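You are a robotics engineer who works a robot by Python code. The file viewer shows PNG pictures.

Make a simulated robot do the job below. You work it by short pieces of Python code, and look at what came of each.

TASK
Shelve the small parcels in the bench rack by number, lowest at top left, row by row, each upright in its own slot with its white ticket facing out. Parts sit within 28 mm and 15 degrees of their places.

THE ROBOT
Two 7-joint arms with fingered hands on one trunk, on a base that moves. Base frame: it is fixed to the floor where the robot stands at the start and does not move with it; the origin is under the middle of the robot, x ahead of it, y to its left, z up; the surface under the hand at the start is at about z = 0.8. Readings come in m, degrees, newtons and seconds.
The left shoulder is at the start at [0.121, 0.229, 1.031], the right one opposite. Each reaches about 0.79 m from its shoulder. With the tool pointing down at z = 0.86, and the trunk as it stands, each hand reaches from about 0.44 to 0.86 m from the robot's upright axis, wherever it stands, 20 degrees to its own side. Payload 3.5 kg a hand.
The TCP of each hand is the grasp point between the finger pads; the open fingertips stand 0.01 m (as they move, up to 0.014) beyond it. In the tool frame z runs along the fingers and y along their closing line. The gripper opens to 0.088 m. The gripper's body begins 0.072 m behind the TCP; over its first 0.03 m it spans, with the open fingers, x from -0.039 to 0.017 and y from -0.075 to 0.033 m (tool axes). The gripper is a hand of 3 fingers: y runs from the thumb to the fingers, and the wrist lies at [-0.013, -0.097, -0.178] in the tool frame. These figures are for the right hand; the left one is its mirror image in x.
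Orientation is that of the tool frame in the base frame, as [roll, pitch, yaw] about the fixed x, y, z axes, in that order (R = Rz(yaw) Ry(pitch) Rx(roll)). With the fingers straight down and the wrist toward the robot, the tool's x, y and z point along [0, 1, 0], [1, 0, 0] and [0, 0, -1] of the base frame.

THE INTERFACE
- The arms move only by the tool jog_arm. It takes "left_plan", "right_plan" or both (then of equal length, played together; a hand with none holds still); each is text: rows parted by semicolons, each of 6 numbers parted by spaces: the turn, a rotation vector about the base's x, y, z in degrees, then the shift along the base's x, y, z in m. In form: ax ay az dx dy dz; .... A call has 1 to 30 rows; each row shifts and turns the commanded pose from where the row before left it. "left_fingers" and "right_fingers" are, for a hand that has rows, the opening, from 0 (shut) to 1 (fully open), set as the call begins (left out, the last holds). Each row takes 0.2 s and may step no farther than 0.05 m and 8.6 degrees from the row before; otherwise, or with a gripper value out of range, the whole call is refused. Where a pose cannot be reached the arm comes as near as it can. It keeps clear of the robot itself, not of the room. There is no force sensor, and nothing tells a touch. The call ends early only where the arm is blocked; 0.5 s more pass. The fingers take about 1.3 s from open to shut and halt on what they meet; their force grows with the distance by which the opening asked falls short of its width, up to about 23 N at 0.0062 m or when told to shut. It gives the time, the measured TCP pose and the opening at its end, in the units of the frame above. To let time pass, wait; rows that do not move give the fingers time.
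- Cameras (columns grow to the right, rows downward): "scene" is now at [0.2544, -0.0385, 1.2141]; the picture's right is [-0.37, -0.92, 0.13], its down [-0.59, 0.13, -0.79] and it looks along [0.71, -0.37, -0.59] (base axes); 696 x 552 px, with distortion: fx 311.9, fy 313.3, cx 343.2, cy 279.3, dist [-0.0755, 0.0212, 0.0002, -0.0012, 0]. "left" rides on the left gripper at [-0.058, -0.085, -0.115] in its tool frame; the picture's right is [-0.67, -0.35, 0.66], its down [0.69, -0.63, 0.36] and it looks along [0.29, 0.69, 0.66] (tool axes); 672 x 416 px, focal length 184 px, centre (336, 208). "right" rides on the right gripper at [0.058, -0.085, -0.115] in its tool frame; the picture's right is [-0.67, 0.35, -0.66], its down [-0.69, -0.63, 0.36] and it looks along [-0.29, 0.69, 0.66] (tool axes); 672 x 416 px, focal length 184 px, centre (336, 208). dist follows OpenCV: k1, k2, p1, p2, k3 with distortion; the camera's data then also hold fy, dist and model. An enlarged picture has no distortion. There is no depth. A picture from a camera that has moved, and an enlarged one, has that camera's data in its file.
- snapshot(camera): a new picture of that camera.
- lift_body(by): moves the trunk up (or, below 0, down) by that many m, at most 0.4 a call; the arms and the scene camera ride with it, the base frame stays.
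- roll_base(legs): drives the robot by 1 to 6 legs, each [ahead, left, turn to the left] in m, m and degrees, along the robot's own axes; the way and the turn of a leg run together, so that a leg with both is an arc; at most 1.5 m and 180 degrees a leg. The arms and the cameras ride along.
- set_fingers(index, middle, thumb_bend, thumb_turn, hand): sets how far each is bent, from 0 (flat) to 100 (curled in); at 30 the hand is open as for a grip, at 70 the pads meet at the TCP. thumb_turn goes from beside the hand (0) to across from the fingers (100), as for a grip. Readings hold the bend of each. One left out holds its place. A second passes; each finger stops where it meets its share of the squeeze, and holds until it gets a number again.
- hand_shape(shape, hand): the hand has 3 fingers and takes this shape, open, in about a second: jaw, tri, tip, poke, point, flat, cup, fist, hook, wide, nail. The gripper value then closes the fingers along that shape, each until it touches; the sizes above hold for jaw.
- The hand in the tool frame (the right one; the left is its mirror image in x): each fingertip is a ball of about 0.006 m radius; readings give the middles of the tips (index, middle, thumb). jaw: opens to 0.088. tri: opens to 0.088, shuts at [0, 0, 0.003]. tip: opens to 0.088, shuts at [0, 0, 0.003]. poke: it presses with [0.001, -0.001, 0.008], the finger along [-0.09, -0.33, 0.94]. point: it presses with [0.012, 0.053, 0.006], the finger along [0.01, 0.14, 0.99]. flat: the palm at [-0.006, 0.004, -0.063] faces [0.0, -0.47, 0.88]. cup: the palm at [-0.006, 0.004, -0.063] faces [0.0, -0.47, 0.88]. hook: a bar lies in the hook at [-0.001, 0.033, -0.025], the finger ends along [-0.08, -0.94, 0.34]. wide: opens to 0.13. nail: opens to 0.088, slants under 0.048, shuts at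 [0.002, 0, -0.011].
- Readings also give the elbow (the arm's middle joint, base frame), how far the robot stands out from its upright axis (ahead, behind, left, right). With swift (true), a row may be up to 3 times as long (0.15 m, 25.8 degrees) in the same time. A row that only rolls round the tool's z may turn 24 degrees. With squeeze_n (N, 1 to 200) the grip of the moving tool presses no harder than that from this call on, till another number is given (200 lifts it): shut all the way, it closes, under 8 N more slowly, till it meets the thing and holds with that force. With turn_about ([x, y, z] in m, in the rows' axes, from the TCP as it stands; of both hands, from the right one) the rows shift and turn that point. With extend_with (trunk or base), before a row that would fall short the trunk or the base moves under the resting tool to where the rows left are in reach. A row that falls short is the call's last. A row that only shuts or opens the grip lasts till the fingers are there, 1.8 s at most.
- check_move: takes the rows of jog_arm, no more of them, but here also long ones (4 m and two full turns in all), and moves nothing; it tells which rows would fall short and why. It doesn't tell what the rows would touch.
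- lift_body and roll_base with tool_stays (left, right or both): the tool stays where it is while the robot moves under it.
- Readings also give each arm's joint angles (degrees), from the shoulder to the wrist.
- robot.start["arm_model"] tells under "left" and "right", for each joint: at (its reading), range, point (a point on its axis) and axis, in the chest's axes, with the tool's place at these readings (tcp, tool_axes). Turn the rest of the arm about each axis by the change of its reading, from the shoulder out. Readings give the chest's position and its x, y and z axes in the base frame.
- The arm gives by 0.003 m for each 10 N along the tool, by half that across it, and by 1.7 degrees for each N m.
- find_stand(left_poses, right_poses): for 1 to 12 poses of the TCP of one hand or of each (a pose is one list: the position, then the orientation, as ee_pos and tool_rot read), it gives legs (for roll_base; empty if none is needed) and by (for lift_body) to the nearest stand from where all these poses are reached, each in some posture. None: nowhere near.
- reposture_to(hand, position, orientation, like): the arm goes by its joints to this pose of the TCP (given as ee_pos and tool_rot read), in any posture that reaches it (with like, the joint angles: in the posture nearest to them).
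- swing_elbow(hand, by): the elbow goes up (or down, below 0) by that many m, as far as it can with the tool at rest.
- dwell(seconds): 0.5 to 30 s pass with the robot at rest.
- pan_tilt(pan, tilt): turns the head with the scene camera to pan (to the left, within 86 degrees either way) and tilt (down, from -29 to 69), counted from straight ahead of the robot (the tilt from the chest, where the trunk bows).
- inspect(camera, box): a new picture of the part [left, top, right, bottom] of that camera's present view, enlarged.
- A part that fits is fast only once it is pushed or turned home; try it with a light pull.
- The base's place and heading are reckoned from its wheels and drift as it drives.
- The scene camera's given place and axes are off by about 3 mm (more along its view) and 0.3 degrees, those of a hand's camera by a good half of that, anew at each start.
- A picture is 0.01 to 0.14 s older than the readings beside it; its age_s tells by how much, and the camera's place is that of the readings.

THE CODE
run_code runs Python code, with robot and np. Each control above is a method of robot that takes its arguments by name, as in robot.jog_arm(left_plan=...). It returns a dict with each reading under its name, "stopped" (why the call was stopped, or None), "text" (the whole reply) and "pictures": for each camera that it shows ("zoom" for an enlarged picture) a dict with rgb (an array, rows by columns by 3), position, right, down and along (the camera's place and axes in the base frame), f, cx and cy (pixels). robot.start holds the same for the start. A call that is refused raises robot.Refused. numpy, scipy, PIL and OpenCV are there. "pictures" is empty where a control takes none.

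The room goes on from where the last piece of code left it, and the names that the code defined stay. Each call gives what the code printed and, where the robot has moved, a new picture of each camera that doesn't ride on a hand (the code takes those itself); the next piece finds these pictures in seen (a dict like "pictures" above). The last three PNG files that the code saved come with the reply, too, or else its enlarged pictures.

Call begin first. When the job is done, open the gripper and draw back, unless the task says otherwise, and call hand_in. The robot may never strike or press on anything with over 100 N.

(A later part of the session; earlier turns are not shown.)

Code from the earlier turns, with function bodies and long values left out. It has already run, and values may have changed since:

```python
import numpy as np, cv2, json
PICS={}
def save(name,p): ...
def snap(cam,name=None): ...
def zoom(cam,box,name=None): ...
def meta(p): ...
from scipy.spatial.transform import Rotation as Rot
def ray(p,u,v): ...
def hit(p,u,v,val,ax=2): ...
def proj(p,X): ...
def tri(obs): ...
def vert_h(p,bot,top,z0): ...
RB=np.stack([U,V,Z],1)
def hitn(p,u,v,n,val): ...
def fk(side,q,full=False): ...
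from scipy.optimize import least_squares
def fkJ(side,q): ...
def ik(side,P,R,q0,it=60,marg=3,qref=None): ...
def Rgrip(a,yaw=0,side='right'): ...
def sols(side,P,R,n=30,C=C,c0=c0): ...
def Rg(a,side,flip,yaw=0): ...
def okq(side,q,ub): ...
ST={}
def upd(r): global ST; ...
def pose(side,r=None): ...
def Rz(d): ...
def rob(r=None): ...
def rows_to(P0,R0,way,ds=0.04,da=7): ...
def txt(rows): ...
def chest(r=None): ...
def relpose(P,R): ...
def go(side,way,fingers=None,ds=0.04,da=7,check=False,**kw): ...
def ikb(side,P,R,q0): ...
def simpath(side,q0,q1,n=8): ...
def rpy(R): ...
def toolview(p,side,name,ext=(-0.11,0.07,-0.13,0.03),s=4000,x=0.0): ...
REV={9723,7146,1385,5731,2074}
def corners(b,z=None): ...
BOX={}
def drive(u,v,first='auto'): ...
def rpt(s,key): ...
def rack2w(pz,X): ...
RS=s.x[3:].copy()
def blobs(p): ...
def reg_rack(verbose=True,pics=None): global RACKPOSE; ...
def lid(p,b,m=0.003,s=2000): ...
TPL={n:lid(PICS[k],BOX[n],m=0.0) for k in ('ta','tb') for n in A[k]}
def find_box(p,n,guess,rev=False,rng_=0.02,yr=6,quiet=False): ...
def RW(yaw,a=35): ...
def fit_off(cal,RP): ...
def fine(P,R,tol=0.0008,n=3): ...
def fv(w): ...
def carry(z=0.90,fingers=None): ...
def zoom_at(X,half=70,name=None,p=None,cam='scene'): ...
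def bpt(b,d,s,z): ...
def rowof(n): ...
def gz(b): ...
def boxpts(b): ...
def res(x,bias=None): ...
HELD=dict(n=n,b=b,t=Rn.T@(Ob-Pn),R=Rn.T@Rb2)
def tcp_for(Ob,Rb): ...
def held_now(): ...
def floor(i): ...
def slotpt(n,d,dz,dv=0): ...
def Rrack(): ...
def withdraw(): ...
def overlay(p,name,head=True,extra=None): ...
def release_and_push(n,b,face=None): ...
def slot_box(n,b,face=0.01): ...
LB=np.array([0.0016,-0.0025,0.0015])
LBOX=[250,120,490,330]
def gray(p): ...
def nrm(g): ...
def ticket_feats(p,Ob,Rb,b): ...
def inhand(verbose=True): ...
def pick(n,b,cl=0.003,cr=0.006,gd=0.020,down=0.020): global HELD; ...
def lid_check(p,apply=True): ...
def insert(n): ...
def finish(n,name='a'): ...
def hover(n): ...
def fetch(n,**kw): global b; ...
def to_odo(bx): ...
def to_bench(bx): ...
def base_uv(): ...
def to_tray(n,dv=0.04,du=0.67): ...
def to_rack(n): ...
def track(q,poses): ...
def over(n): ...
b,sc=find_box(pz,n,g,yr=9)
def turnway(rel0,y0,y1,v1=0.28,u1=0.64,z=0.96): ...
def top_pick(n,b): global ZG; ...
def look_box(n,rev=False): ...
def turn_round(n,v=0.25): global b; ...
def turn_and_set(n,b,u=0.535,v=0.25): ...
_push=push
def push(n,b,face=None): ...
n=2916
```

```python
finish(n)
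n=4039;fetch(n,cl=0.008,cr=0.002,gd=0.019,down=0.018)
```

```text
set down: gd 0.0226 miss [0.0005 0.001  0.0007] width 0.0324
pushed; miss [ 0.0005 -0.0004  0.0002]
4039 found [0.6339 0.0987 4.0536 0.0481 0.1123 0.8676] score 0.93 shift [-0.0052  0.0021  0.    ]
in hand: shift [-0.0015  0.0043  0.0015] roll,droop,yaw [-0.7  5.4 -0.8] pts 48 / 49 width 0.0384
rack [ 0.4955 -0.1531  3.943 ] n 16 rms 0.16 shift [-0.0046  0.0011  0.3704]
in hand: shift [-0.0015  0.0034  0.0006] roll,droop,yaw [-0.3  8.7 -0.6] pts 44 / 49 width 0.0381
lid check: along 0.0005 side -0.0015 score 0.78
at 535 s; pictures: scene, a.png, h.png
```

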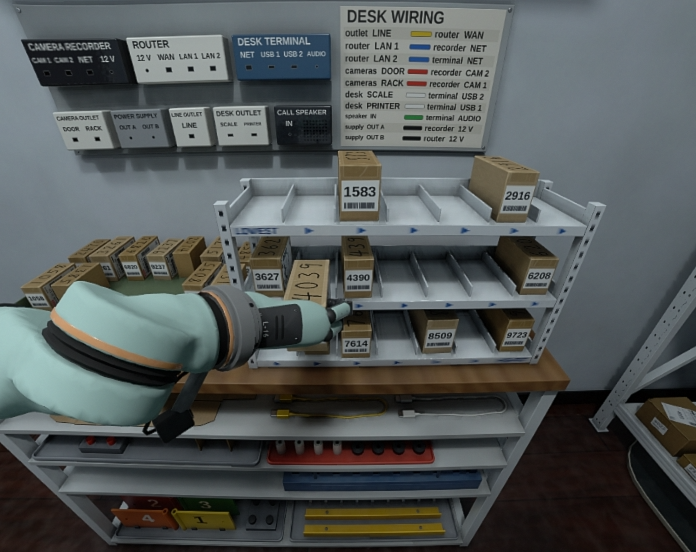

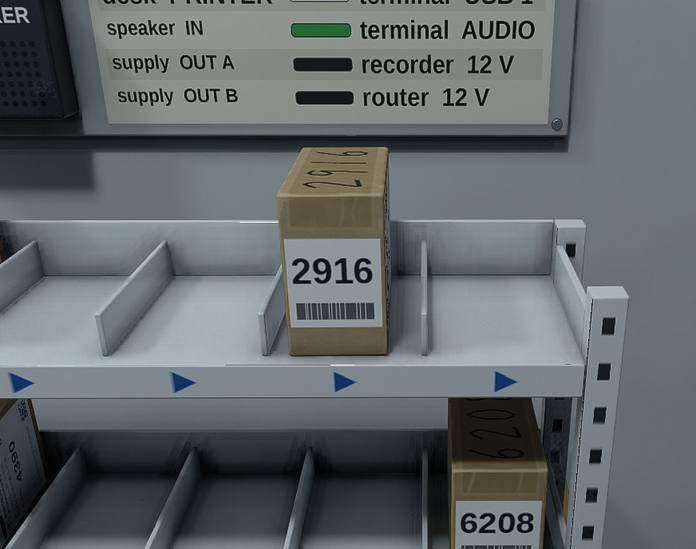

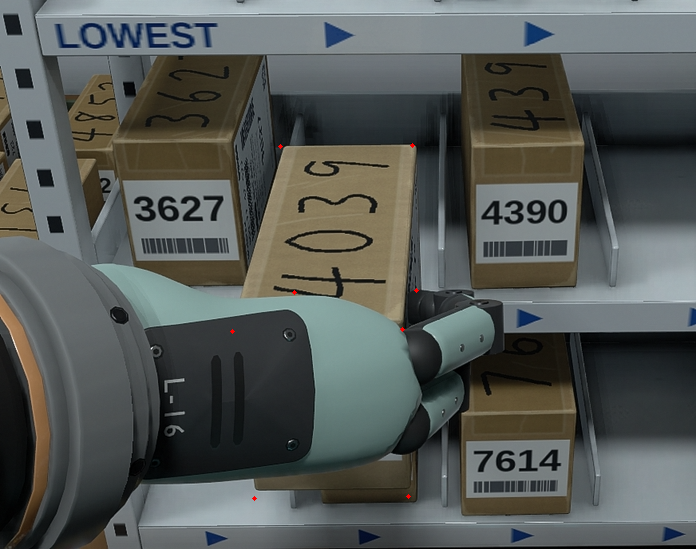

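```python
finish(n)
n=8095;fetch(n,cl=0.008,cr=0.002,gd=0.020,down=0.018)
```

```text
set down: gd 0.0223 miss [0.0001 0.001  0.0023] width 0.0381
pushed; miss [ 0.0004 -0.0016 -0.    ]
8095 found [ 0.657   0.0335 -1.0261  0.0467  0.1083  0.8644] score 0.95 shift [ 0.0176  0.0035 -3.9   ]
in hand: shift [0.0033 0.0096 0.0012] roll,droop,yaw [ 0.1  4.2 -1.8] pts 42 / 54 width 0.0374
rack [ 0.4944 -0.1528  4.264 ] n 18 rms 0.07 shift [-0.0012  0.0003  0.321 ]
in hand: shift [0.0013 0.0087 0.0015] roll,droop,yaw [ 0.6  7.1 -1.6] pts 42 / 54 width 0.0366
lid check: along -0.0045 side -0.0030 score 0.90
at 573 s; pictures: scene, a.png, h.png
```

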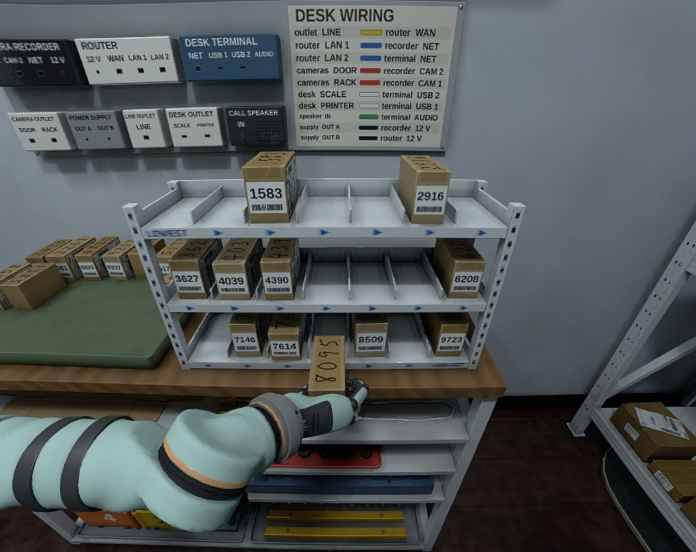

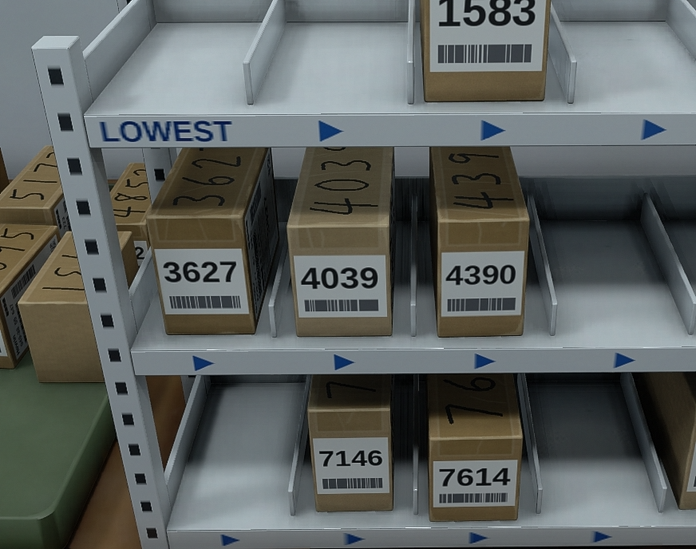

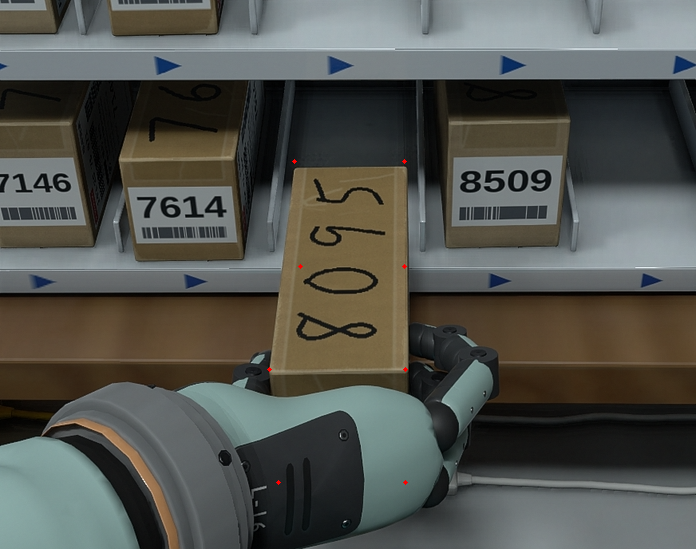

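```python
finish(n)
def pull(n,b,dist=0.045,cl=0.003,cr=0.003,gd=0.008):
    R=RW(b[2]);z=max(b[5]-0.026,0.846);sft=(cl-cr)/2
    P0=bpt(b,-0.022,sft,z)
    go('left',[(bpt(b,-0.06,sft,z+0.012),R),(P0,R,0.02)],fingers=fv(b[3]+cl+cr),check=True);fine(P0,R)
    P=bpt(b,gd,sft,z);go('left',[(P,R,0.008)]);fine(P,R,tol=0.0015,n=1)
    upd(robot.jog_arm(left_plan='0 0 0 0 0 0',left_fingers=0,squeeze_n=8));upd(robot.dwell(seconds=0.5));print('pinch',ST['left_width'])
    if not b[3]-0.016<ST['left_width']<b[3]+0.003: raise RuntimeError('grip width %s'%ST['left_width'])
    go('left',[(bpt(b,gd-dist,sft,z+0.0005),R,0.008)])
    upd(robot.jog_arm(left_plan='0 0 0 0 0 0',left_fingers=fv(b[3]+0.012),squeeze_n=200))
    go('left',[(bpt(b,-dist-0.04,sft,z+0.003),R,0.02),(bpt(b,-dist-0.11,sft,z+0.012),R,0.03)],check=True)
    g=b.copy();g[:2]-=dist*(Rz(b[2])@[1,0,0])[:2];BOX[n]=to_bench(g)
def fetch2(n,pk={},**kw):
    global b
    carry(); upd(robot.pan_tilt(pan=0,tilt=18))
    to_tray(n,du=0.69);b=look_box(n);pull(n,b,**pk);b=look_box(n);snap('scene','b');pick(n,b,**kw);withdraw();return hover(n)
n=1058;fetch2(n,cl=0.006,cr=0.006,gd=0.021)
```

```text
set down: gd 0.0203 miss [ 0.0016 -0.0019 -0.0016] width 0.0372
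pushed; miss [-0.0018 -0.002  -0.0027]
1058 found [0.6206 0.3944 5.5958 0.0442 0.1104 0.8709] score 0.97 shift [0.0038 0.0024 0.3   ]
pinch 0.0401
1058 found [0.5747 0.3909 5.2958 0.0442 0.1104 0.8709] score 0.98 shift [-0.0011  0.0009 -0.3   ]
in hand: shift [-0.0008 -0.0004 -0.0011] roll,droop,yaw [-0.6  2.4  1.1] pts 46 / 46 width 0.036
rack [ 0.5006 -0.1466  4.6665] n 19 rms 0.16 shift [0.0063 0.0062 0.4025]
in hand: shift [ 0.0002 -0.0008 -0.0013] roll,droop,yaw [0.1 5.1 1.5] pts 46 / 46 width 0.0353
at 625 s; pictures: scene, a.png, b.png, h.png
```

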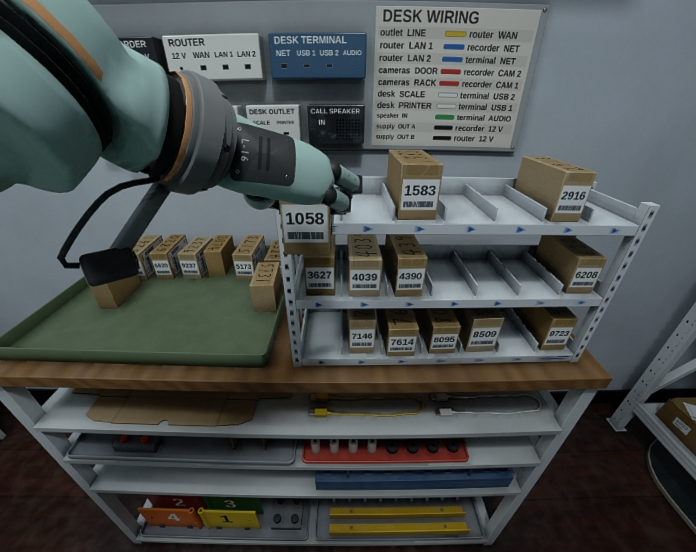

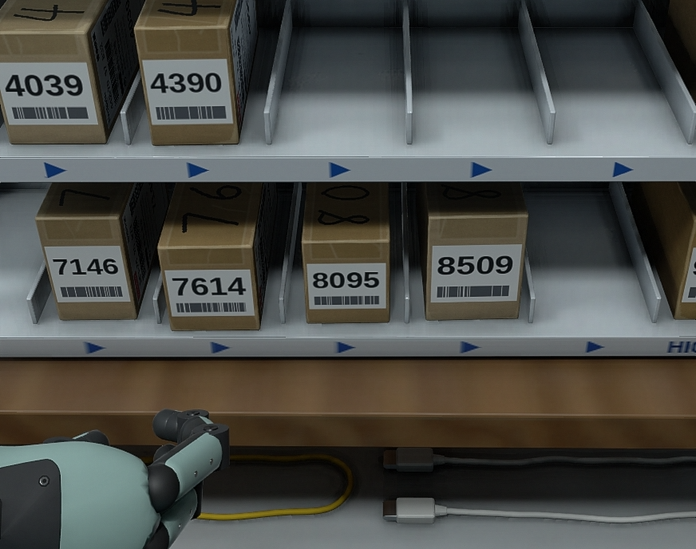

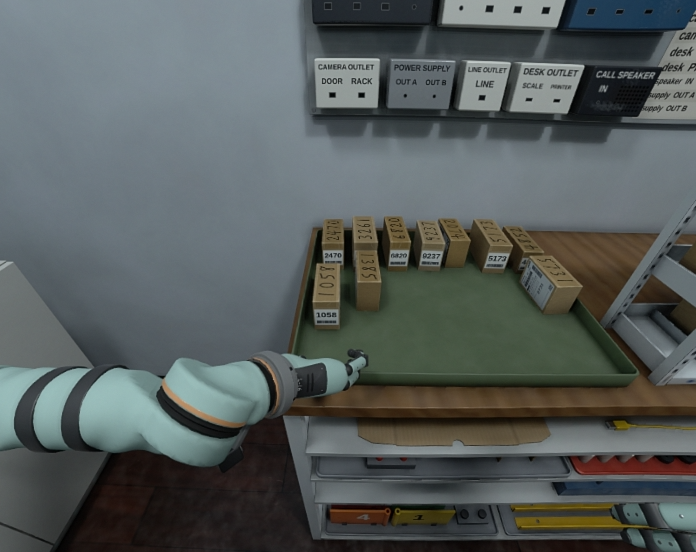

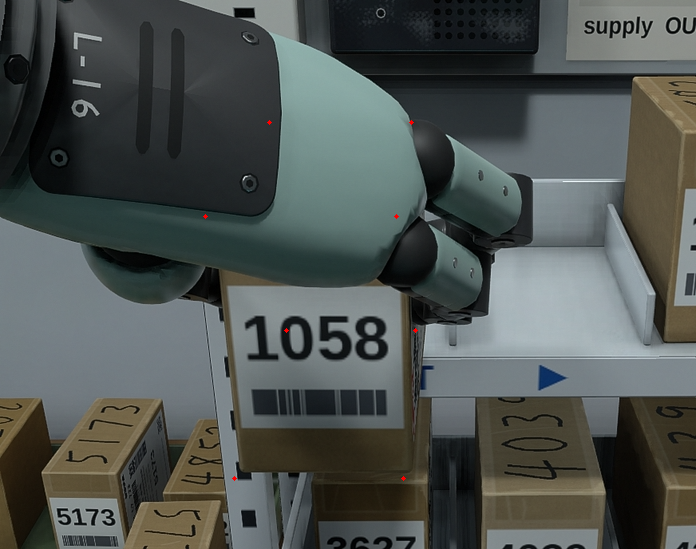

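```python
HELD['t']=HELD['t']+HELD['R']@[0,-0.0015,0]
finish(n)
n=1385;turn_round(n)
upd(robot.pan_tilt(pan=0,tilt=12));reg_rack()
fetch(n,cl=0.007,cr=0.007,gd=0.021)
```

```text
set down: gd 0.0189 miss [-0.0005 -0.0017  0.0003] width 0.0348
pushed; miss [-0.0001 -0.0021  0.0002]
1385 found [0.6255 0.3273 5.0626 0.0416 0.1038 0.8762] score 0.89 shift [ 0.003  -0.0002  1.5   ]
lifted 0.0302
start yaw 0.5000000000000007
turned 0.0297 [137.7, 54.8, -115.5, 73.6, 141.0, -127.0, 167.8]
down [-0.0005 -0.0007  0.0014]
rack [ 0.501  -0.1462  5.0412] n 16 rms 0.38 shift [0.0003 0.0004 0.3747]
1385 found [0.4847 0.2772 3.6412 0.0416 0.1038 0.8762] score 0.90 shift [-0.005  -0.0103  0.6   ]
in hand: shift [-0.0011  0.0008  0.001 ] roll,droop,yaw [0.2 2.9 0.1] pts 34 / 34 width 0.0324
rack [ 0.4971 -0.1395  5.3333] n 18 rms 0.12 shift [-0.0038  0.0066  0.292 ]
in hand: shift [-0.0002  0.0026  0.0005] roll,droop,yaw [-0.1  4.   0.3] pts 34 / 34 width 0.0323
at 709 s; pictures: scene, a.png, b.png, h.png
```

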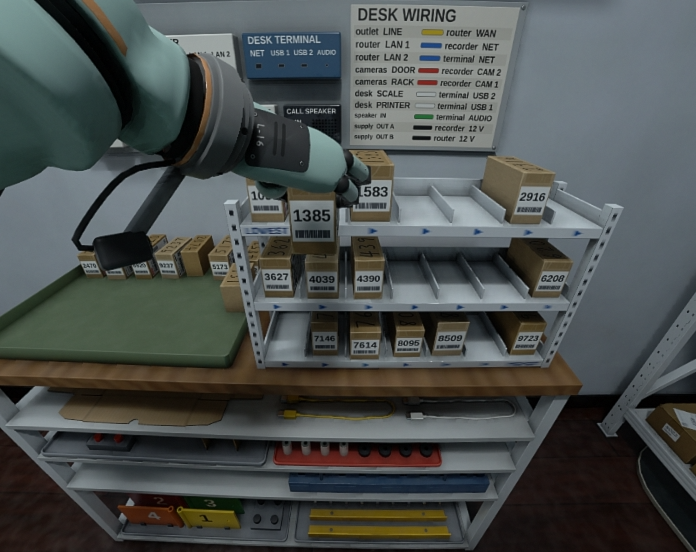

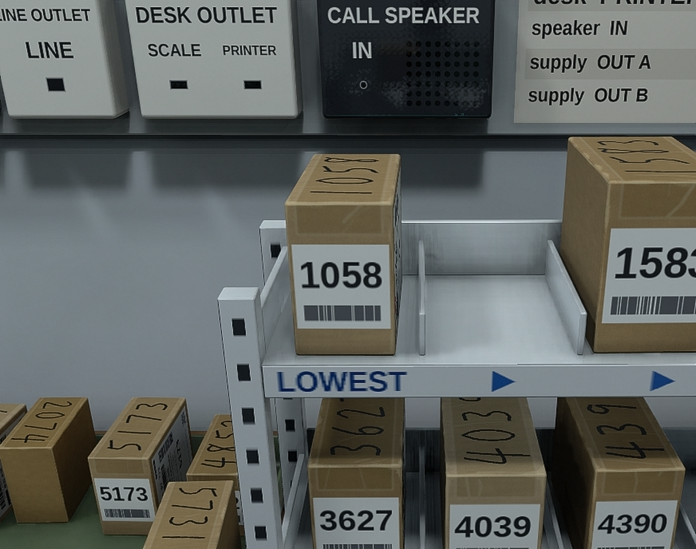

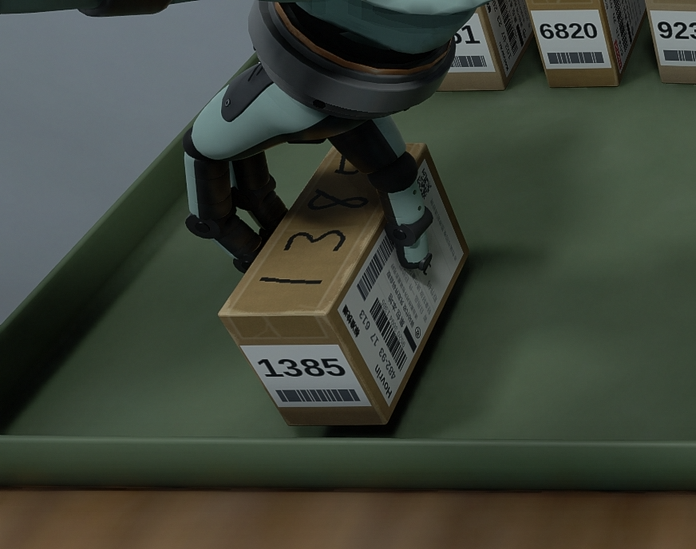

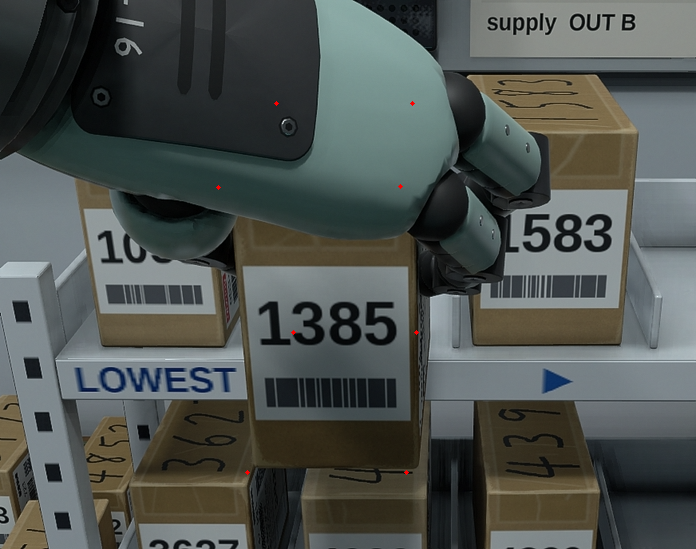

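```python
HELD['t']=HELD['t']+HELD['R']@[0,-0.002,0]
finish(n)
def to_tray(n,dv=0.04,du=0.67):
    g=BOX[n]
    if abs(base_uv()[1]-(g[1]-dv))>0.1 and base_uv()[0]>-0.15: drive(-0.16,base_uv()[1])
    if g[1]<0.03 and g[0]-du>-0.12:
        drive(-0.16,g[1]-dv);reg_rack()
        P,R=pose('left');go('left',[(P+rob()[1]@[0,0.05,0],R)],check=True)
    drive(float(np.clip(g[0]-du,-0.16,0.05)),g[1]-dv)
n=5731
carry(0.97); upd(robot.pan_tilt(pan=0,tilt=18))
to_tray(n,dv=0.06,du=0.57)
g=to_odo(BOX[n]);go('left',[(bpt(g,g[4]/2,0.04,g[5]+0.11),RW(g[2],90))],fingers=fv(g[3]+0.022),check=True)
over(n);b=look_box(n);print(to_bench(b),base_uv(),ST['stands out'])
```

```text
set down: gd 0.0219 miss [-0.0008  0.0015 -0.0005] width 0.0323
pushed; miss [ 0.0009  0.0017 -0.0007]
rack [ 0.4961 -0.1415  5.4156] n 18 rms 0.21 shift [-0.0011 -0.002   0.0824]
5731 found [ 0.6444 -0.0244  7.9202  0.0508  0.1025  0.8697] score 0.88 shift [-0.001   0.0034  3.3   ]
[ 0.6569 -0.0804  2.5046  0.0508  0.1025  0.8697] [ 0.0499 -0.1388  0.1132] [0.729, 0.257, 0.339, 0.605]
at 734 s; pictures: scene, a.png
```

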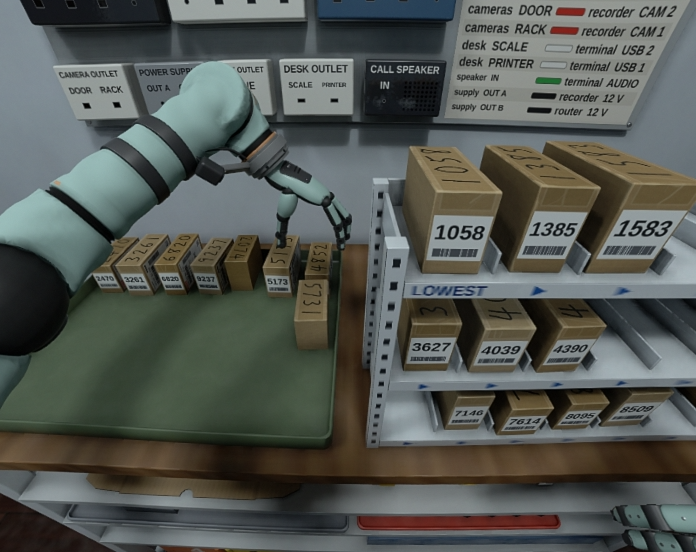

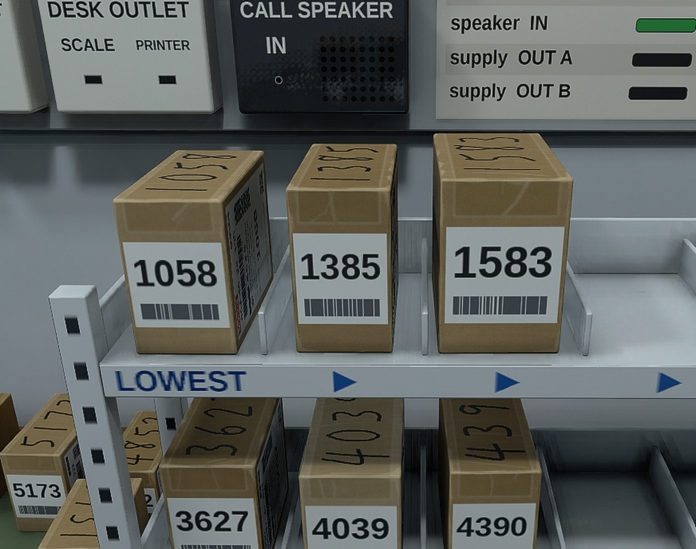

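```python
top_pick(n,b);drive(base_uv()[0],-0.03)
turn_and_set(n,b,u=0.535,v=0.25)
upd(robot.pan_tilt(pan=0,tilt=12));reg_rack()
fetch(n,cl=0.007,cr=0.007,gd=0.021)
```

```text
lifted 0.0397
start yaw 1.9000000000000026
turned 0.0393 [137.7, 55.5, -115.3, 74.1, 141.1, -127.3, 168.1]
down [ 0.0001 -0.0002 -0.0009]
rack [ 0.4957 -0.1411  5.6298] n 16 rms 0.40 shift [-0.0004  0.0004  0.2142]
5731 found [0.4959 0.2853 3.3298 0.0508 0.1025 0.8697] score 0.88 shift [ 0.006  -0.0081 -0.3   ]
in hand: shift [-0.0016  0.0011 -0.0012] roll,droop,yaw [-0.3  4.3  0.6] pts 41 / 42 width 0.0408
rack [ 0.4892 -0.1369  5.7982] n 8 rms 0.18 shift [-0.0065  0.0043  0.1684]
in hand: shift [-0.0004  0.0018 -0.0003] roll,droop,yaw [-0.2  4.7  0.3] pts 40 / 42 width 0.0408
lid check: along 0.0010 side -0.0010 score 0.63
at 794 s; pictures: scene, b.png, h.png
```

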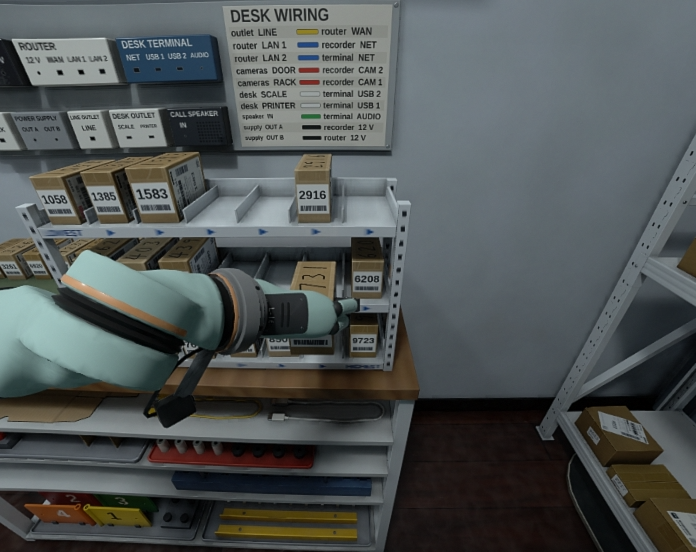

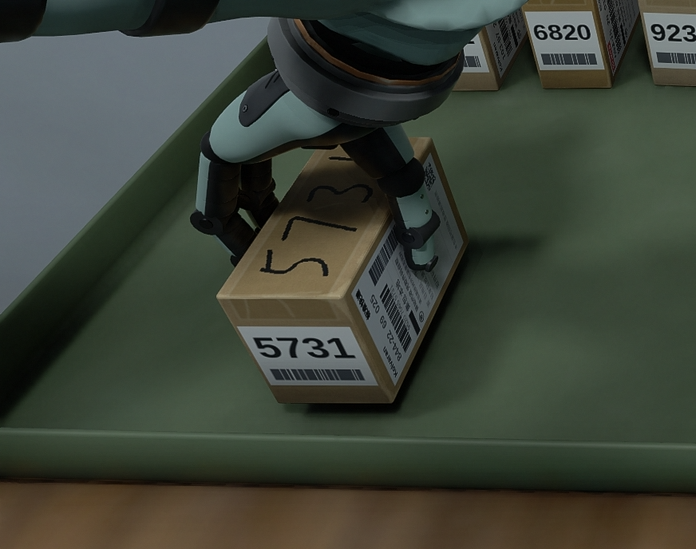

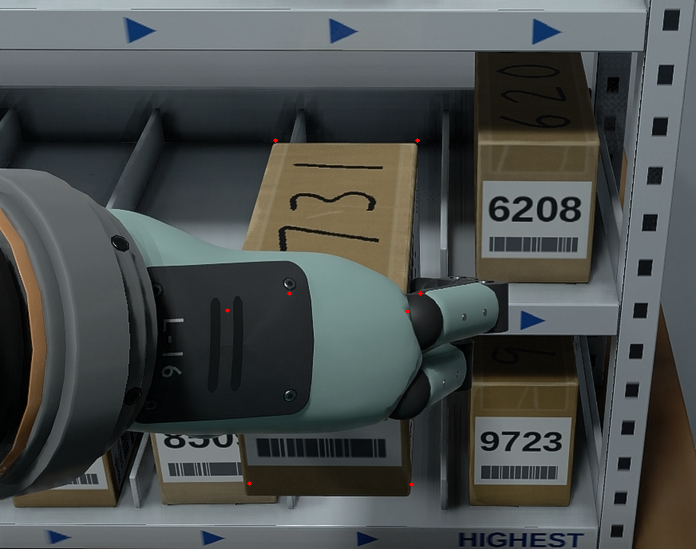

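```python
finish(n)
import inspect as _i
def pull(n,b,dist=0.05,cl=0.003,cr=0.003,gd=0.008):
    R=RW(b[2]);z=max(b[5]-0.026,0.841);sft=(cl-cr)/2
    P0=bpt(b,-0.022,sft,z)
    go('left',[(bpt(b,-0.07,sft,z+0.012),R),(P0,R,0.02)],fingers=fv(b[3]+cl+cr),check=True);fine(P0,R)
    P=bpt(b,gd,sft,z);go('left',[(P,R,0.008)],check=True);fine(P,R,tol=0.0015,n=1)
    upd(robot.jog_arm(left_plan='0 0 0 0 0 0',left_fingers=0,squeeze_n=8));upd(robot.dwell(seconds=0.5));print('pinch',ST['left_width'])
    if not b[3]-0.016<ST['left_width']<b[3]+0.003: raise RuntimeError('grip width %s'%ST['left_width'])
    go('left',[(bpt(b,gd-dist,sft,z+0.0005),R,0.008)])
    upd(robot.jog_arm(left_plan='0 0 0 0 0 0',left_fingers=fv(b[3]+0.012),squeeze_n=200))
    go('left',[(bpt(b,-dist-0.04,sft,z+0.003),R,0.02),(bpt(b,-dist-0.11,sft+0.02*(BOX[n][1]<0.03),z+0.012),R,0.03)],check=True)
    g=b.copy();g[:2]-=dist*(Rz(b[2])@[1,0,0])[:2];BOX[n]=to_bench(g)
def pick(n,b,cl=0.003,cr=0.006,gd=0.020,down=0.020):
    global HELD
    R=RW(b[2]);z=max(b[5]-down,0.841);sft=(cl-cr)/2
    P0=bpt(b,-0.022,sft,z)
    go('left',[(bpt(b,-0.06,sft,z+0.012),R),(P0,R,0.02)],fingers=fv(b[3]+cl+cr),check=True);fine(P0,R)
    P=bpt(b,gd,sft,z);go('left',[(P,R,0.01)],check=True);e=fine(P,R,tol=0.0015,n=1)
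    p0=zoom('left',LBOX);Pn,Rn=pose('left');Ob=bpt(b,0,0,0.803);Rb=RB@Rz(b[2])
    f,X=ticket_feats(p0,Ob,Rb,b)
    HELD=dict(n=n,b=b,t=Rn.T@(Ob-Pn),R=Rn.T@Rb,t0=Rn.T@(Ob-Pn),R0=Rn.T@Rb,lb=Rn.T@RB@LB,ref=(p0,f,X))
    upd(robot.jog_arm(left_plan='0 0 0 0 0 0',left_fingers=0));upd(robot.dwell(seconds=0.5))
    if not b[3]-0.016<ST['left_width']<b[3]+0.003: raise RuntimeError('grip width %s'%ST['left_width'])
    go('left',[(P+[0,0,0.02],R,0.007)]);upd(robot.dwell(seconds=0.5));inhand()
    if abs(HELD['x'][4])>16: raise RuntimeError('droop')
n=4852
carry(); upd(robot.pan_tilt(pan=0,tilt=18))
to_tray(n,du=0.69);b=look_box(n);print(to_bench(b));pull(n,b,cl=0.003,cr=0.005);b=look_box(n);print(to_bench(b),ST['left_joint angles'])
```

```text
set down: gd 0.0224 miss [-0.0012  0.0004 -0.0011] width 0.0393
pushed; miss [0.0018 0.001  0.0003]
rack [ 0.4914 -0.1365  5.9603] n 18 rms 0.20 shift [0.0022 0.0003 0.1622]
4852 found [ 0.7668 -0.0077  5.4211  0.0456  0.1165  0.862 ] score 0.92 shift [-0.0035  0.0052  0.3   ]
[ 0.7854 -0.0835 -0.5392  0.0456  0.1165  0.862 ]
pinch 0.0404
4852 found [ 0.7162 -0.0095  5.1211  0.0456  0.1165  0.862 ] score 0.92 shift [-0.0008  0.0029 -0.3   ]
[ 0.735  -0.08   -0.8392  0.0456  0.1165  0.862 ] [74.8, 61.5, -54.2, 126.5, 51.0, -56.0, -1.7]
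at 828 s; pictures: scene, a.png
```

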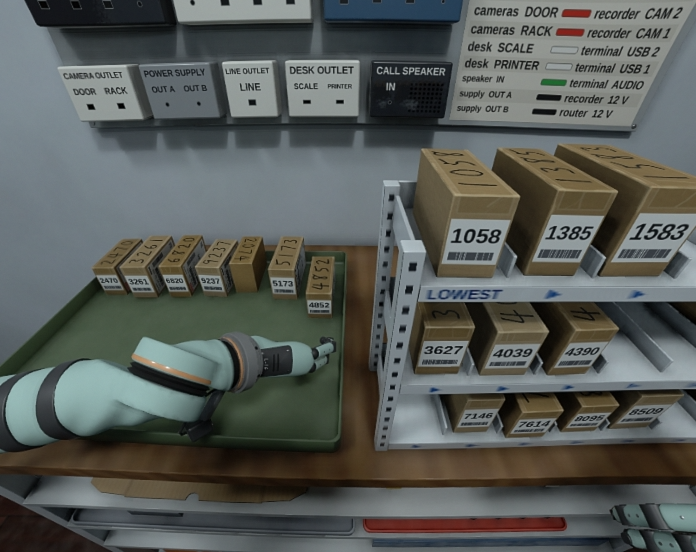

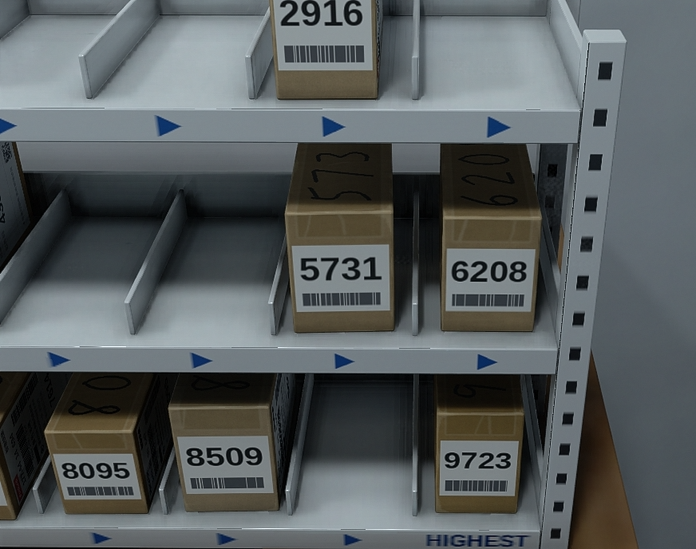

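```python
pick(n,b,cl=0.006,cr=0.006,gd=0.023);withdraw();hover(n)
```

```text
in hand: shift [-0.0008  0.0039 -0.0049] roll,droop,yaw [0.5 8.6 1.1] pts 56 / 57 width 0.0352
rack [ 0.4907 -0.1334  5.918 ] n 14 rms 0.07 shift [-0.0007  0.0032 -0.0423]
in hand: shift [ 0.0004  0.0042 -0.0055] roll,droop,yaw [-0.9 14.   1.8] pts 48 / 57 width 0.0352
lid check: along -0.0065 side -0.0050 score 0.76
at 847 s; pictures: scene, h.png
```

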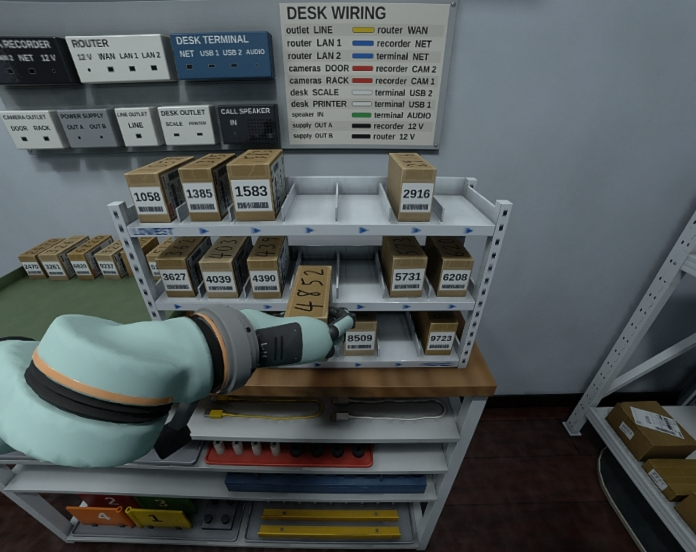

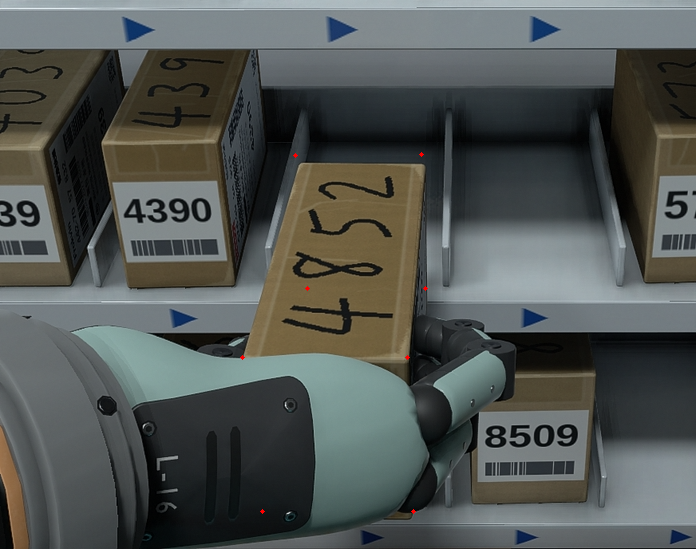

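```python
inhand();HELD['t']=HELD['t']+HELD['R']@[0,-0.005,-0.001]
assert HELD['x'][4]<17
finish(n)
n=5173;fetch2(n,pk=dict(cl=0.004,cr=0.005),cl=0.006,cr=0.006,gd=0.027,down=0.026)
```

```text
in hand: shift [ 0.0004  0.0019 -0.0067] roll,droop,yaw [-0.4 14.8  1.5] pts 49 / 57 width 0.0352
set down: gd 0.0208 miss [-0.0001  0.0002 -0.0017] width 0.0352
pushed; miss [-0.0007 -0.0013  0.0017]
rack [ 0.489  -0.1336  6.246 ] n 16 rms 0.28 shift [-0.0016 -0.0002  0.328 ]
5173 found [0.7578 0.0723 4.3234 0.0495 0.1244 0.8765] score 0.93 shift [-0.0003  0.0045  0.3   ]
pinch 0.0455
5173 found [0.7055 0.0684 2.8234 0.0495 0.1244 0.8765] score 0.92 shift [-0.0025 -0.0001 -1.5   ]
in hand: shift [-0.0004 -0.0009  0.0004] roll,droop,yaw [-0.7  8.2  0.7] pts 45 / 46 width 0.0392
rack [ 0.4899 -0.1299  6.4112] n 13 rms 0.23 shift [0.0009 0.0037 0.1652]
in hand: shift [0. 0. 0.] roll,droop,yaw [-10.    9.6  13.8] pts 1 / 46 width 0.038
Traceback (most recent call last):
  File "code62", line 5, in <module>
    n=5173;fetch2(n,pk=dict(cl=0.004,cr=0.005),cl=0.006,cr=0.006,gd=0.027,down=0.026)
           ~~~~~~^^^^^^^^^^^^^^^^^^^^^^^^^^^^^^^^^^^^^^^^^^^^^^^^^^^^^^^^^^^^^^^^^^^^
  File "code56", line 17, in fetch2
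    to_tray(n,du=0.69);b=look_box(n);pull(n,b,**pk);b=look_box(n);snap('scene','b');pick(n,b,**kw);withdraw();return hover(n)
                                                                                                                     ~~~~~^^^
  File "code41", line 3, in hover
    b=HELD['b'];to_rack(n);inhand()
                           ~~~~~~^^
  File "code38", line 33, in inhand
    if (e<1).sum()<12: save('b',p);raise RuntimeError('in-hand fit')
                                   ^^^^^^^^^^^^^^^^^^^^^^^^^^^^^^^^^
RuntimeError: in-hand fit
at 897 s; pictures: scene, a.png, b.png
```

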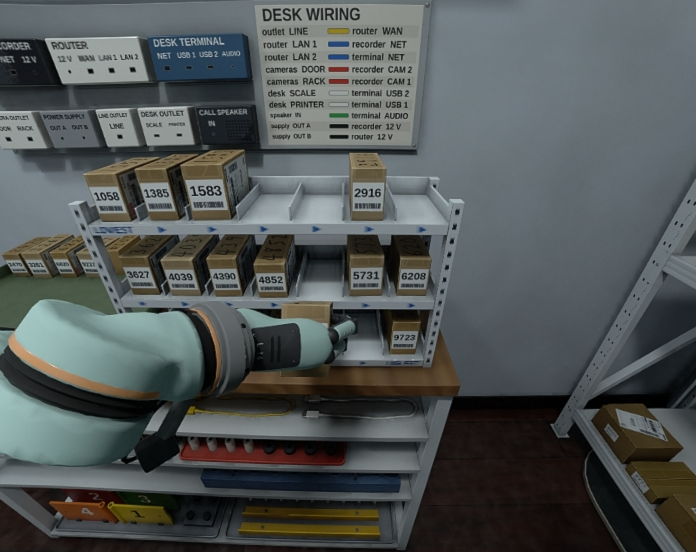

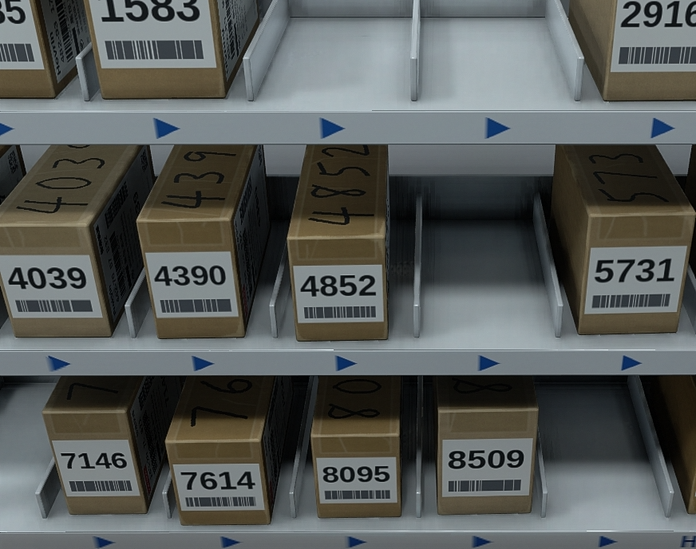

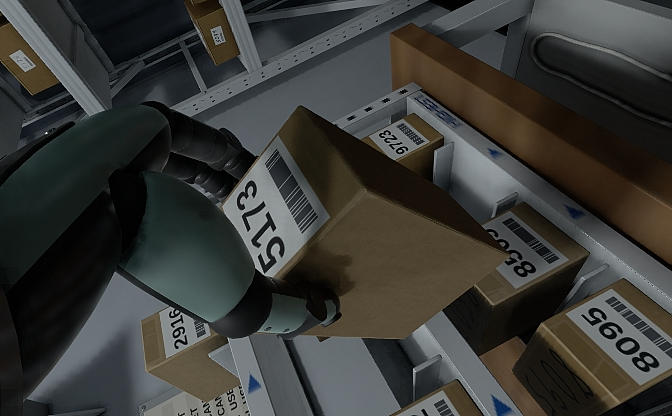

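```python
def fit_corners(p,obs,droop0):
    P,R=pose('left');bp=boxpts(HELD['b']);t0,R0=HELD['t0'],HELD['R0']
    for k in bp:
        if k[2]=='b': bp[k]=bp[k]+[0,0,0.002]
    def mk(x):
        dR=Rot.from_rotvec(R0@np.radians(x[3:])).as_matrix();return dR@t0+R0@x[:3],dR@R0
    def res(x):
        t,Rh=mk(x);return np.r_[np.concatenate([proj(p,P+R@(t+HELD['lb']+Rh@bp[k]))[0]-c for k,c in obs]),x[:3]/0.004]
    s=least_squares(res,[0,0,0,0,droop0,0],x_scale=[.005]*3+[3]*3);print(s.x,s.fun.round(1))
    HELD['t'],HELD['R']=mk(s.x);HELD['x']=s.x
    Ob,Rb=held_now();print('world pitch',np.degrees(np.arcsin(-Rb[2,0])),'TCP in box',-(HELD['R'].T@HELD['t']))
    print({k:(rob()[1].T@(Ob+Rb@v-rob()[0])).round(3) for k,v in bp.items()})
fit_corners(PICS['b'],[('FRb',(299,105)),('FLb',(366,189)),('BLb',(508,258)),('BLt',(407,338))],40)
print(base_uv(),ST['left_tool_rot'])
```

```text
[ 0.0031  0.0003 -0.0075 -0.1339 41.5664  0.974 ] [-0.1  0.7  0.1 -0.2  1.2 -0.8 -1.6  0.4  0.8  0.1 -1.9]
world pitch 33.3495221773496 TCP in box [ 0.0192 -0.0021  0.0514]
{'FLt': array([0.528, 0.062, 1.032]), 'FRt': array([0.528, 0.013, 1.031]), 'BLt': array([0.632, 0.063, 0.964]), 'BRt': array([0.632, 0.014, 0.963]), 'FLb': array([0.488, 0.063, 0.972]), 'FRb': array([0.488, 0.013, 0.972]), 'BLb': array([0.592, 0.064, 0.904]), 'BRb': array([0.592, 0.014, 0.903])}
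[-0.162  -0.5466  0.5176] [-179.3, -63.2, -13.8]
at 897 s; pictures: none, as the robot has not moved
```

```python
drive(-0.18,base_uv()[1]);drive(-0.18,0.11);drive(-0.06,0.11)
P,R=pose('left');go('left',[(relpose([0.63,0.04,0.95],R)[0],R,0.01)],check=True)
print(ST['left_width'],base_uv())
upd(robot.pan_tilt(pan=0,tilt=18))
zoom('left',LBOX,'b')
```

```text
0.0376 [-0.0621  0.1123 -0.2824]
at 908 s; pictures: scene, b.png
```

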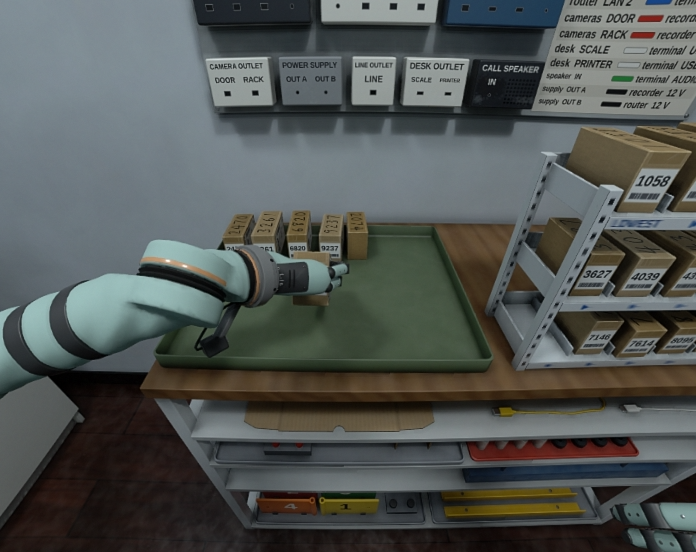

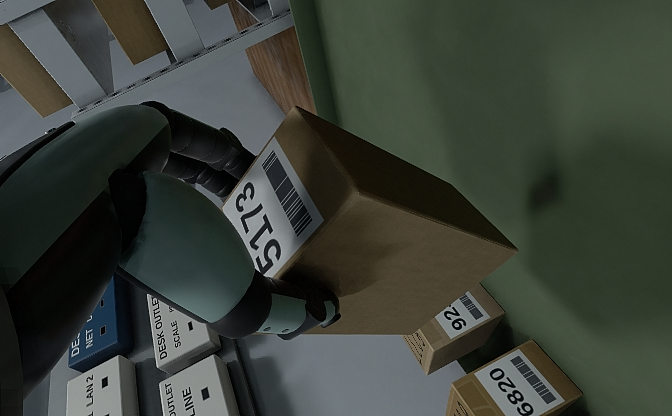

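```python
fit_corners(PICS['b'],[('FRb',(296,106)),('FLb',(358,189)),('BLb',(518,249)),('BRb',(451,184))],45)
Ob,Rb=held_now();P,R=pose('left');bb,Rr=rob()
edge=Ob+Rb@[b[4],0,0.002];pit=np.degrees(np.arcsin(-Rb[2,0]))
g=to_odo([0.535,0.15,0,b[3],b[4],b[5]]);E=bpt(g,b[4],0,0.806)
d=P-edge;ax=Rr@[0,1,0]
go('left',[(E+d+[0,0,0.02],R,0.01),(E+d,R,0.004)],check=True)
zoom('left',LBOX,'a')
way=[(E+Rot.from_rotvec(-ax*np.radians(a)).apply(d),R,0.006) for a in np.linspace(0,pit,9)[1:]]
print(way[-1][0][2],pit)
go('left',way,check=True);print(pose('left')[0]-way[-1][0],ST['left_width'])
zoom('left',LBOX,'b')
```

```text
[ 0.0042 -0.0004 -0.0083  0.95   45.133   1.1131] [-0.2 -0.3  0.   0.1  0.3  0.2 -0.4 -0.1  1.1 -0.1 -2.1]
world pitch 36.887315892148614 TCP in box [ 0.0176 -0.0013  0.0507]
{'FLt': array([0.63 , 0.063, 0.979]), 'FRt': array([0.63 , 0.014, 0.977]), 'BLt': array([0.73 , 0.066, 0.904]), 'BRt': array([0.73 , 0.017, 0.903]), 'FLb': array([0.587, 0.065, 0.922]), 'FRb': array([0.587, 0.016, 0.92 ]), 'BLb': array([0.687, 0.068, 0.847]), 'BRb': array([0.687, 0.018, 0.846])}
0.8547217362605346 36.887315892148614
[-0.0021  0.0004  0.0001] 0.0382
at 914 s; pictures: scene, a.png, b.png
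```

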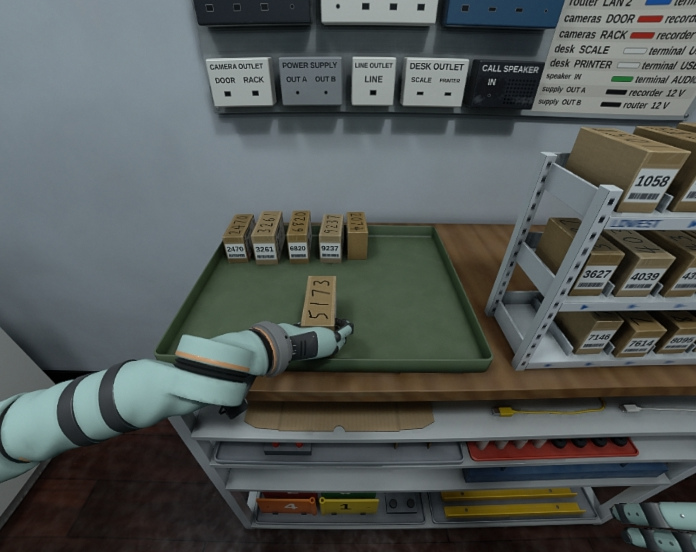

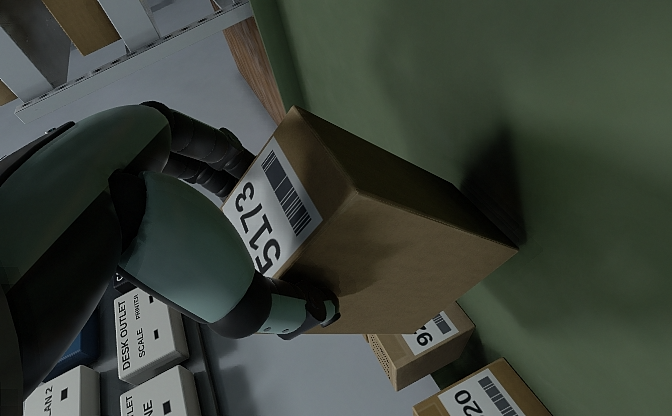

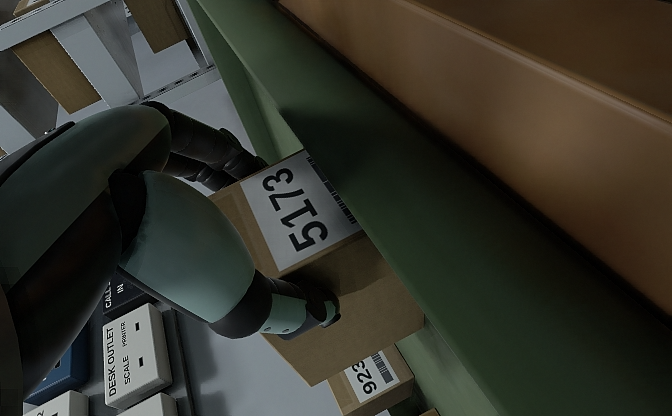

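```python
upd(robot.jog_arm(left_plan='0 0 0 0 0 0',left_fingers=fv(b[3]+0.014)))
P,R=pose('left');Ur=rob()[1]@[1,0,0]
go('left',[(P-0.045*Ur+[0,0,0.008],R,0.015)])
BOX[n]=to_bench(g);drive(-0.14,0.11);carry()
def inhand(verbose=True):
    p=zoom('left',HELD.get('box',LBOX));p0,f,X=HELD['ref']
    P,R=pose('left');t0,R0=HELD['t0'],HELD['R0'];lb=HELD['lb']
    kw=dict(winSize=(21,21),maxLevel=3)
    # warp the reference by the last estimate, then track
    pred=proj(p,P+(HELD['t']+lb+X@HELD['R'].T)@R.T).astype(np.float32)
    H,_=cv2.findHomography(f.reshape(-1,2),pred)
    g1=nrm(gray(p));g0=nrm(cv2.warpPerspective(gray(p0),H,g1.shape[::-1],borderMode=cv2.BORDER_REPLICATE));f0=pred.reshape(-1,1,2)
    q,st,_=cv2.calcOpticalFlowPyrLK(g0,g1,f0,None,**kw);fb,st2,_=cv2.calcOpticalFlowPyrLK(g1,g0,q,None,**kw)
    g=(st.ravel()>0)&(np.linalg.norm((fb-f0).reshape(-1,2),axis=1)<1.0)
    q=q.reshape(-1,2)[g];Xg=X[g]
    def mk(x):
        dR=Rot.from_rotvec(R0@np.radians(x[3:])).as_matrix();return dR@t0+R0@x[:3],dR@R0
    def res(x):
        t,Rh=mk(x);return np.r_[(proj(p,P+(t+lb+Xg@Rh.T)@R.T)-q).ravel(),x[:3]/0.004*0.5]
    s=least_squares(res,HELD.get('x',np.zeros(6)),x_scale=[.005]*3+[3]*3,loss='cauchy',f_scale=0.7)
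    e=np.linalg.norm(s.fun[:-3].reshape(-1,2),axis=1)
    if verbose: print('in hand: shift',s.x[:3],'roll,droop,yaw',s.x[3:].round(1),'pts',(e<1).sum(),'/',len(f),'width',ST['left_width'])
    if (e<1).sum()<12: save('b',p);raise RuntimeError('in-hand fit')
    HELD['t'],HELD['R']=mk(s.x);HELD['x']=s.x
    return p
def pick(n,b,cl=0.003,cr=0.006,gd=0.020,down=0.020,a=35):
    global HELD
    R=RW(b[2],a);z=max(b[5]-down,0.841);sft=(cl-cr)/2
    P0=bpt(b,-0.022,sft,z)
    go('left',[(bpt(b,-0.06,sft,z+0.012),R),(P0,R,0.02)],fingers=fv(b[3]+cl+cr),check=True);fine(P0,R)
    P=bpt(b,gd,sft,z);go('left',[(P,R,0.01)],check=True);e=fine(P,R,tol=0.0015,n=1)
    Pn,Rn=pose('left');Ob=bpt(b,0,0,0.803);Rb=RB@Rz(b[2])
    c=proj(snap('left'),Ob+[0,0,0.03])[0];box=[c[0]-110,c[1]-90,c[0]+110,c[1]+100]
    p0=zoom('left',box)
    f,X=ticket_feats(p0,Ob,Rb,b)
    HELD=dict(n=n,b=b,t=Rn.T@(Ob-Pn),R=Rn.T@Rb,t0=Rn.T@(Ob-Pn),R0=Rn.T@Rb,lb=Rn.T@RB@LB,ref=(p0,f,X),box=box)
    upd(robot.jog_arm(left_plan='0 0 0 0 0 0',left_fingers=0));upd(robot.dwell(seconds=0.5))
    if not b[3]-0.016<ST['left_width']<b[3]+0.003: raise RuntimeError('grip width %s'%ST['left_width'])
    go('left',[(P+[0,0,0.02],R,0.007)]);upd(robot.dwell(seconds=0.5));inhand()
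    if abs(HELD['x'][4])>16: raise RuntimeError('droop')
b=look_box(n);pick(n,b,cl=0.007,cr=0.007,gd=0.041,down=0.020,a=50)
upd(robot.dwell(seconds=6));overlay(inhand(),'b',False);overlay(zoom_at(pose('left')[0],80),'a')
```

```text
5173 found [0.4797 0.2015 6.1112 0.0495 0.1244 0.8765] score 0.93 shift [-0.0097 -0.0036 -0.3   ]
in hand: shift [-0.0011  0.0014 -0.0011] roll,droop,yaw [-0.3  3.8  0.2] pts 42 / 42 width 0.04
in hand: shift [-0.001   0.0012 -0.0016] roll,droop,yaw [-0.4  5.2  0.2] pts 42 / 42 width 0.0397
at 935 s; pictures: scene, b.png, a.png
```

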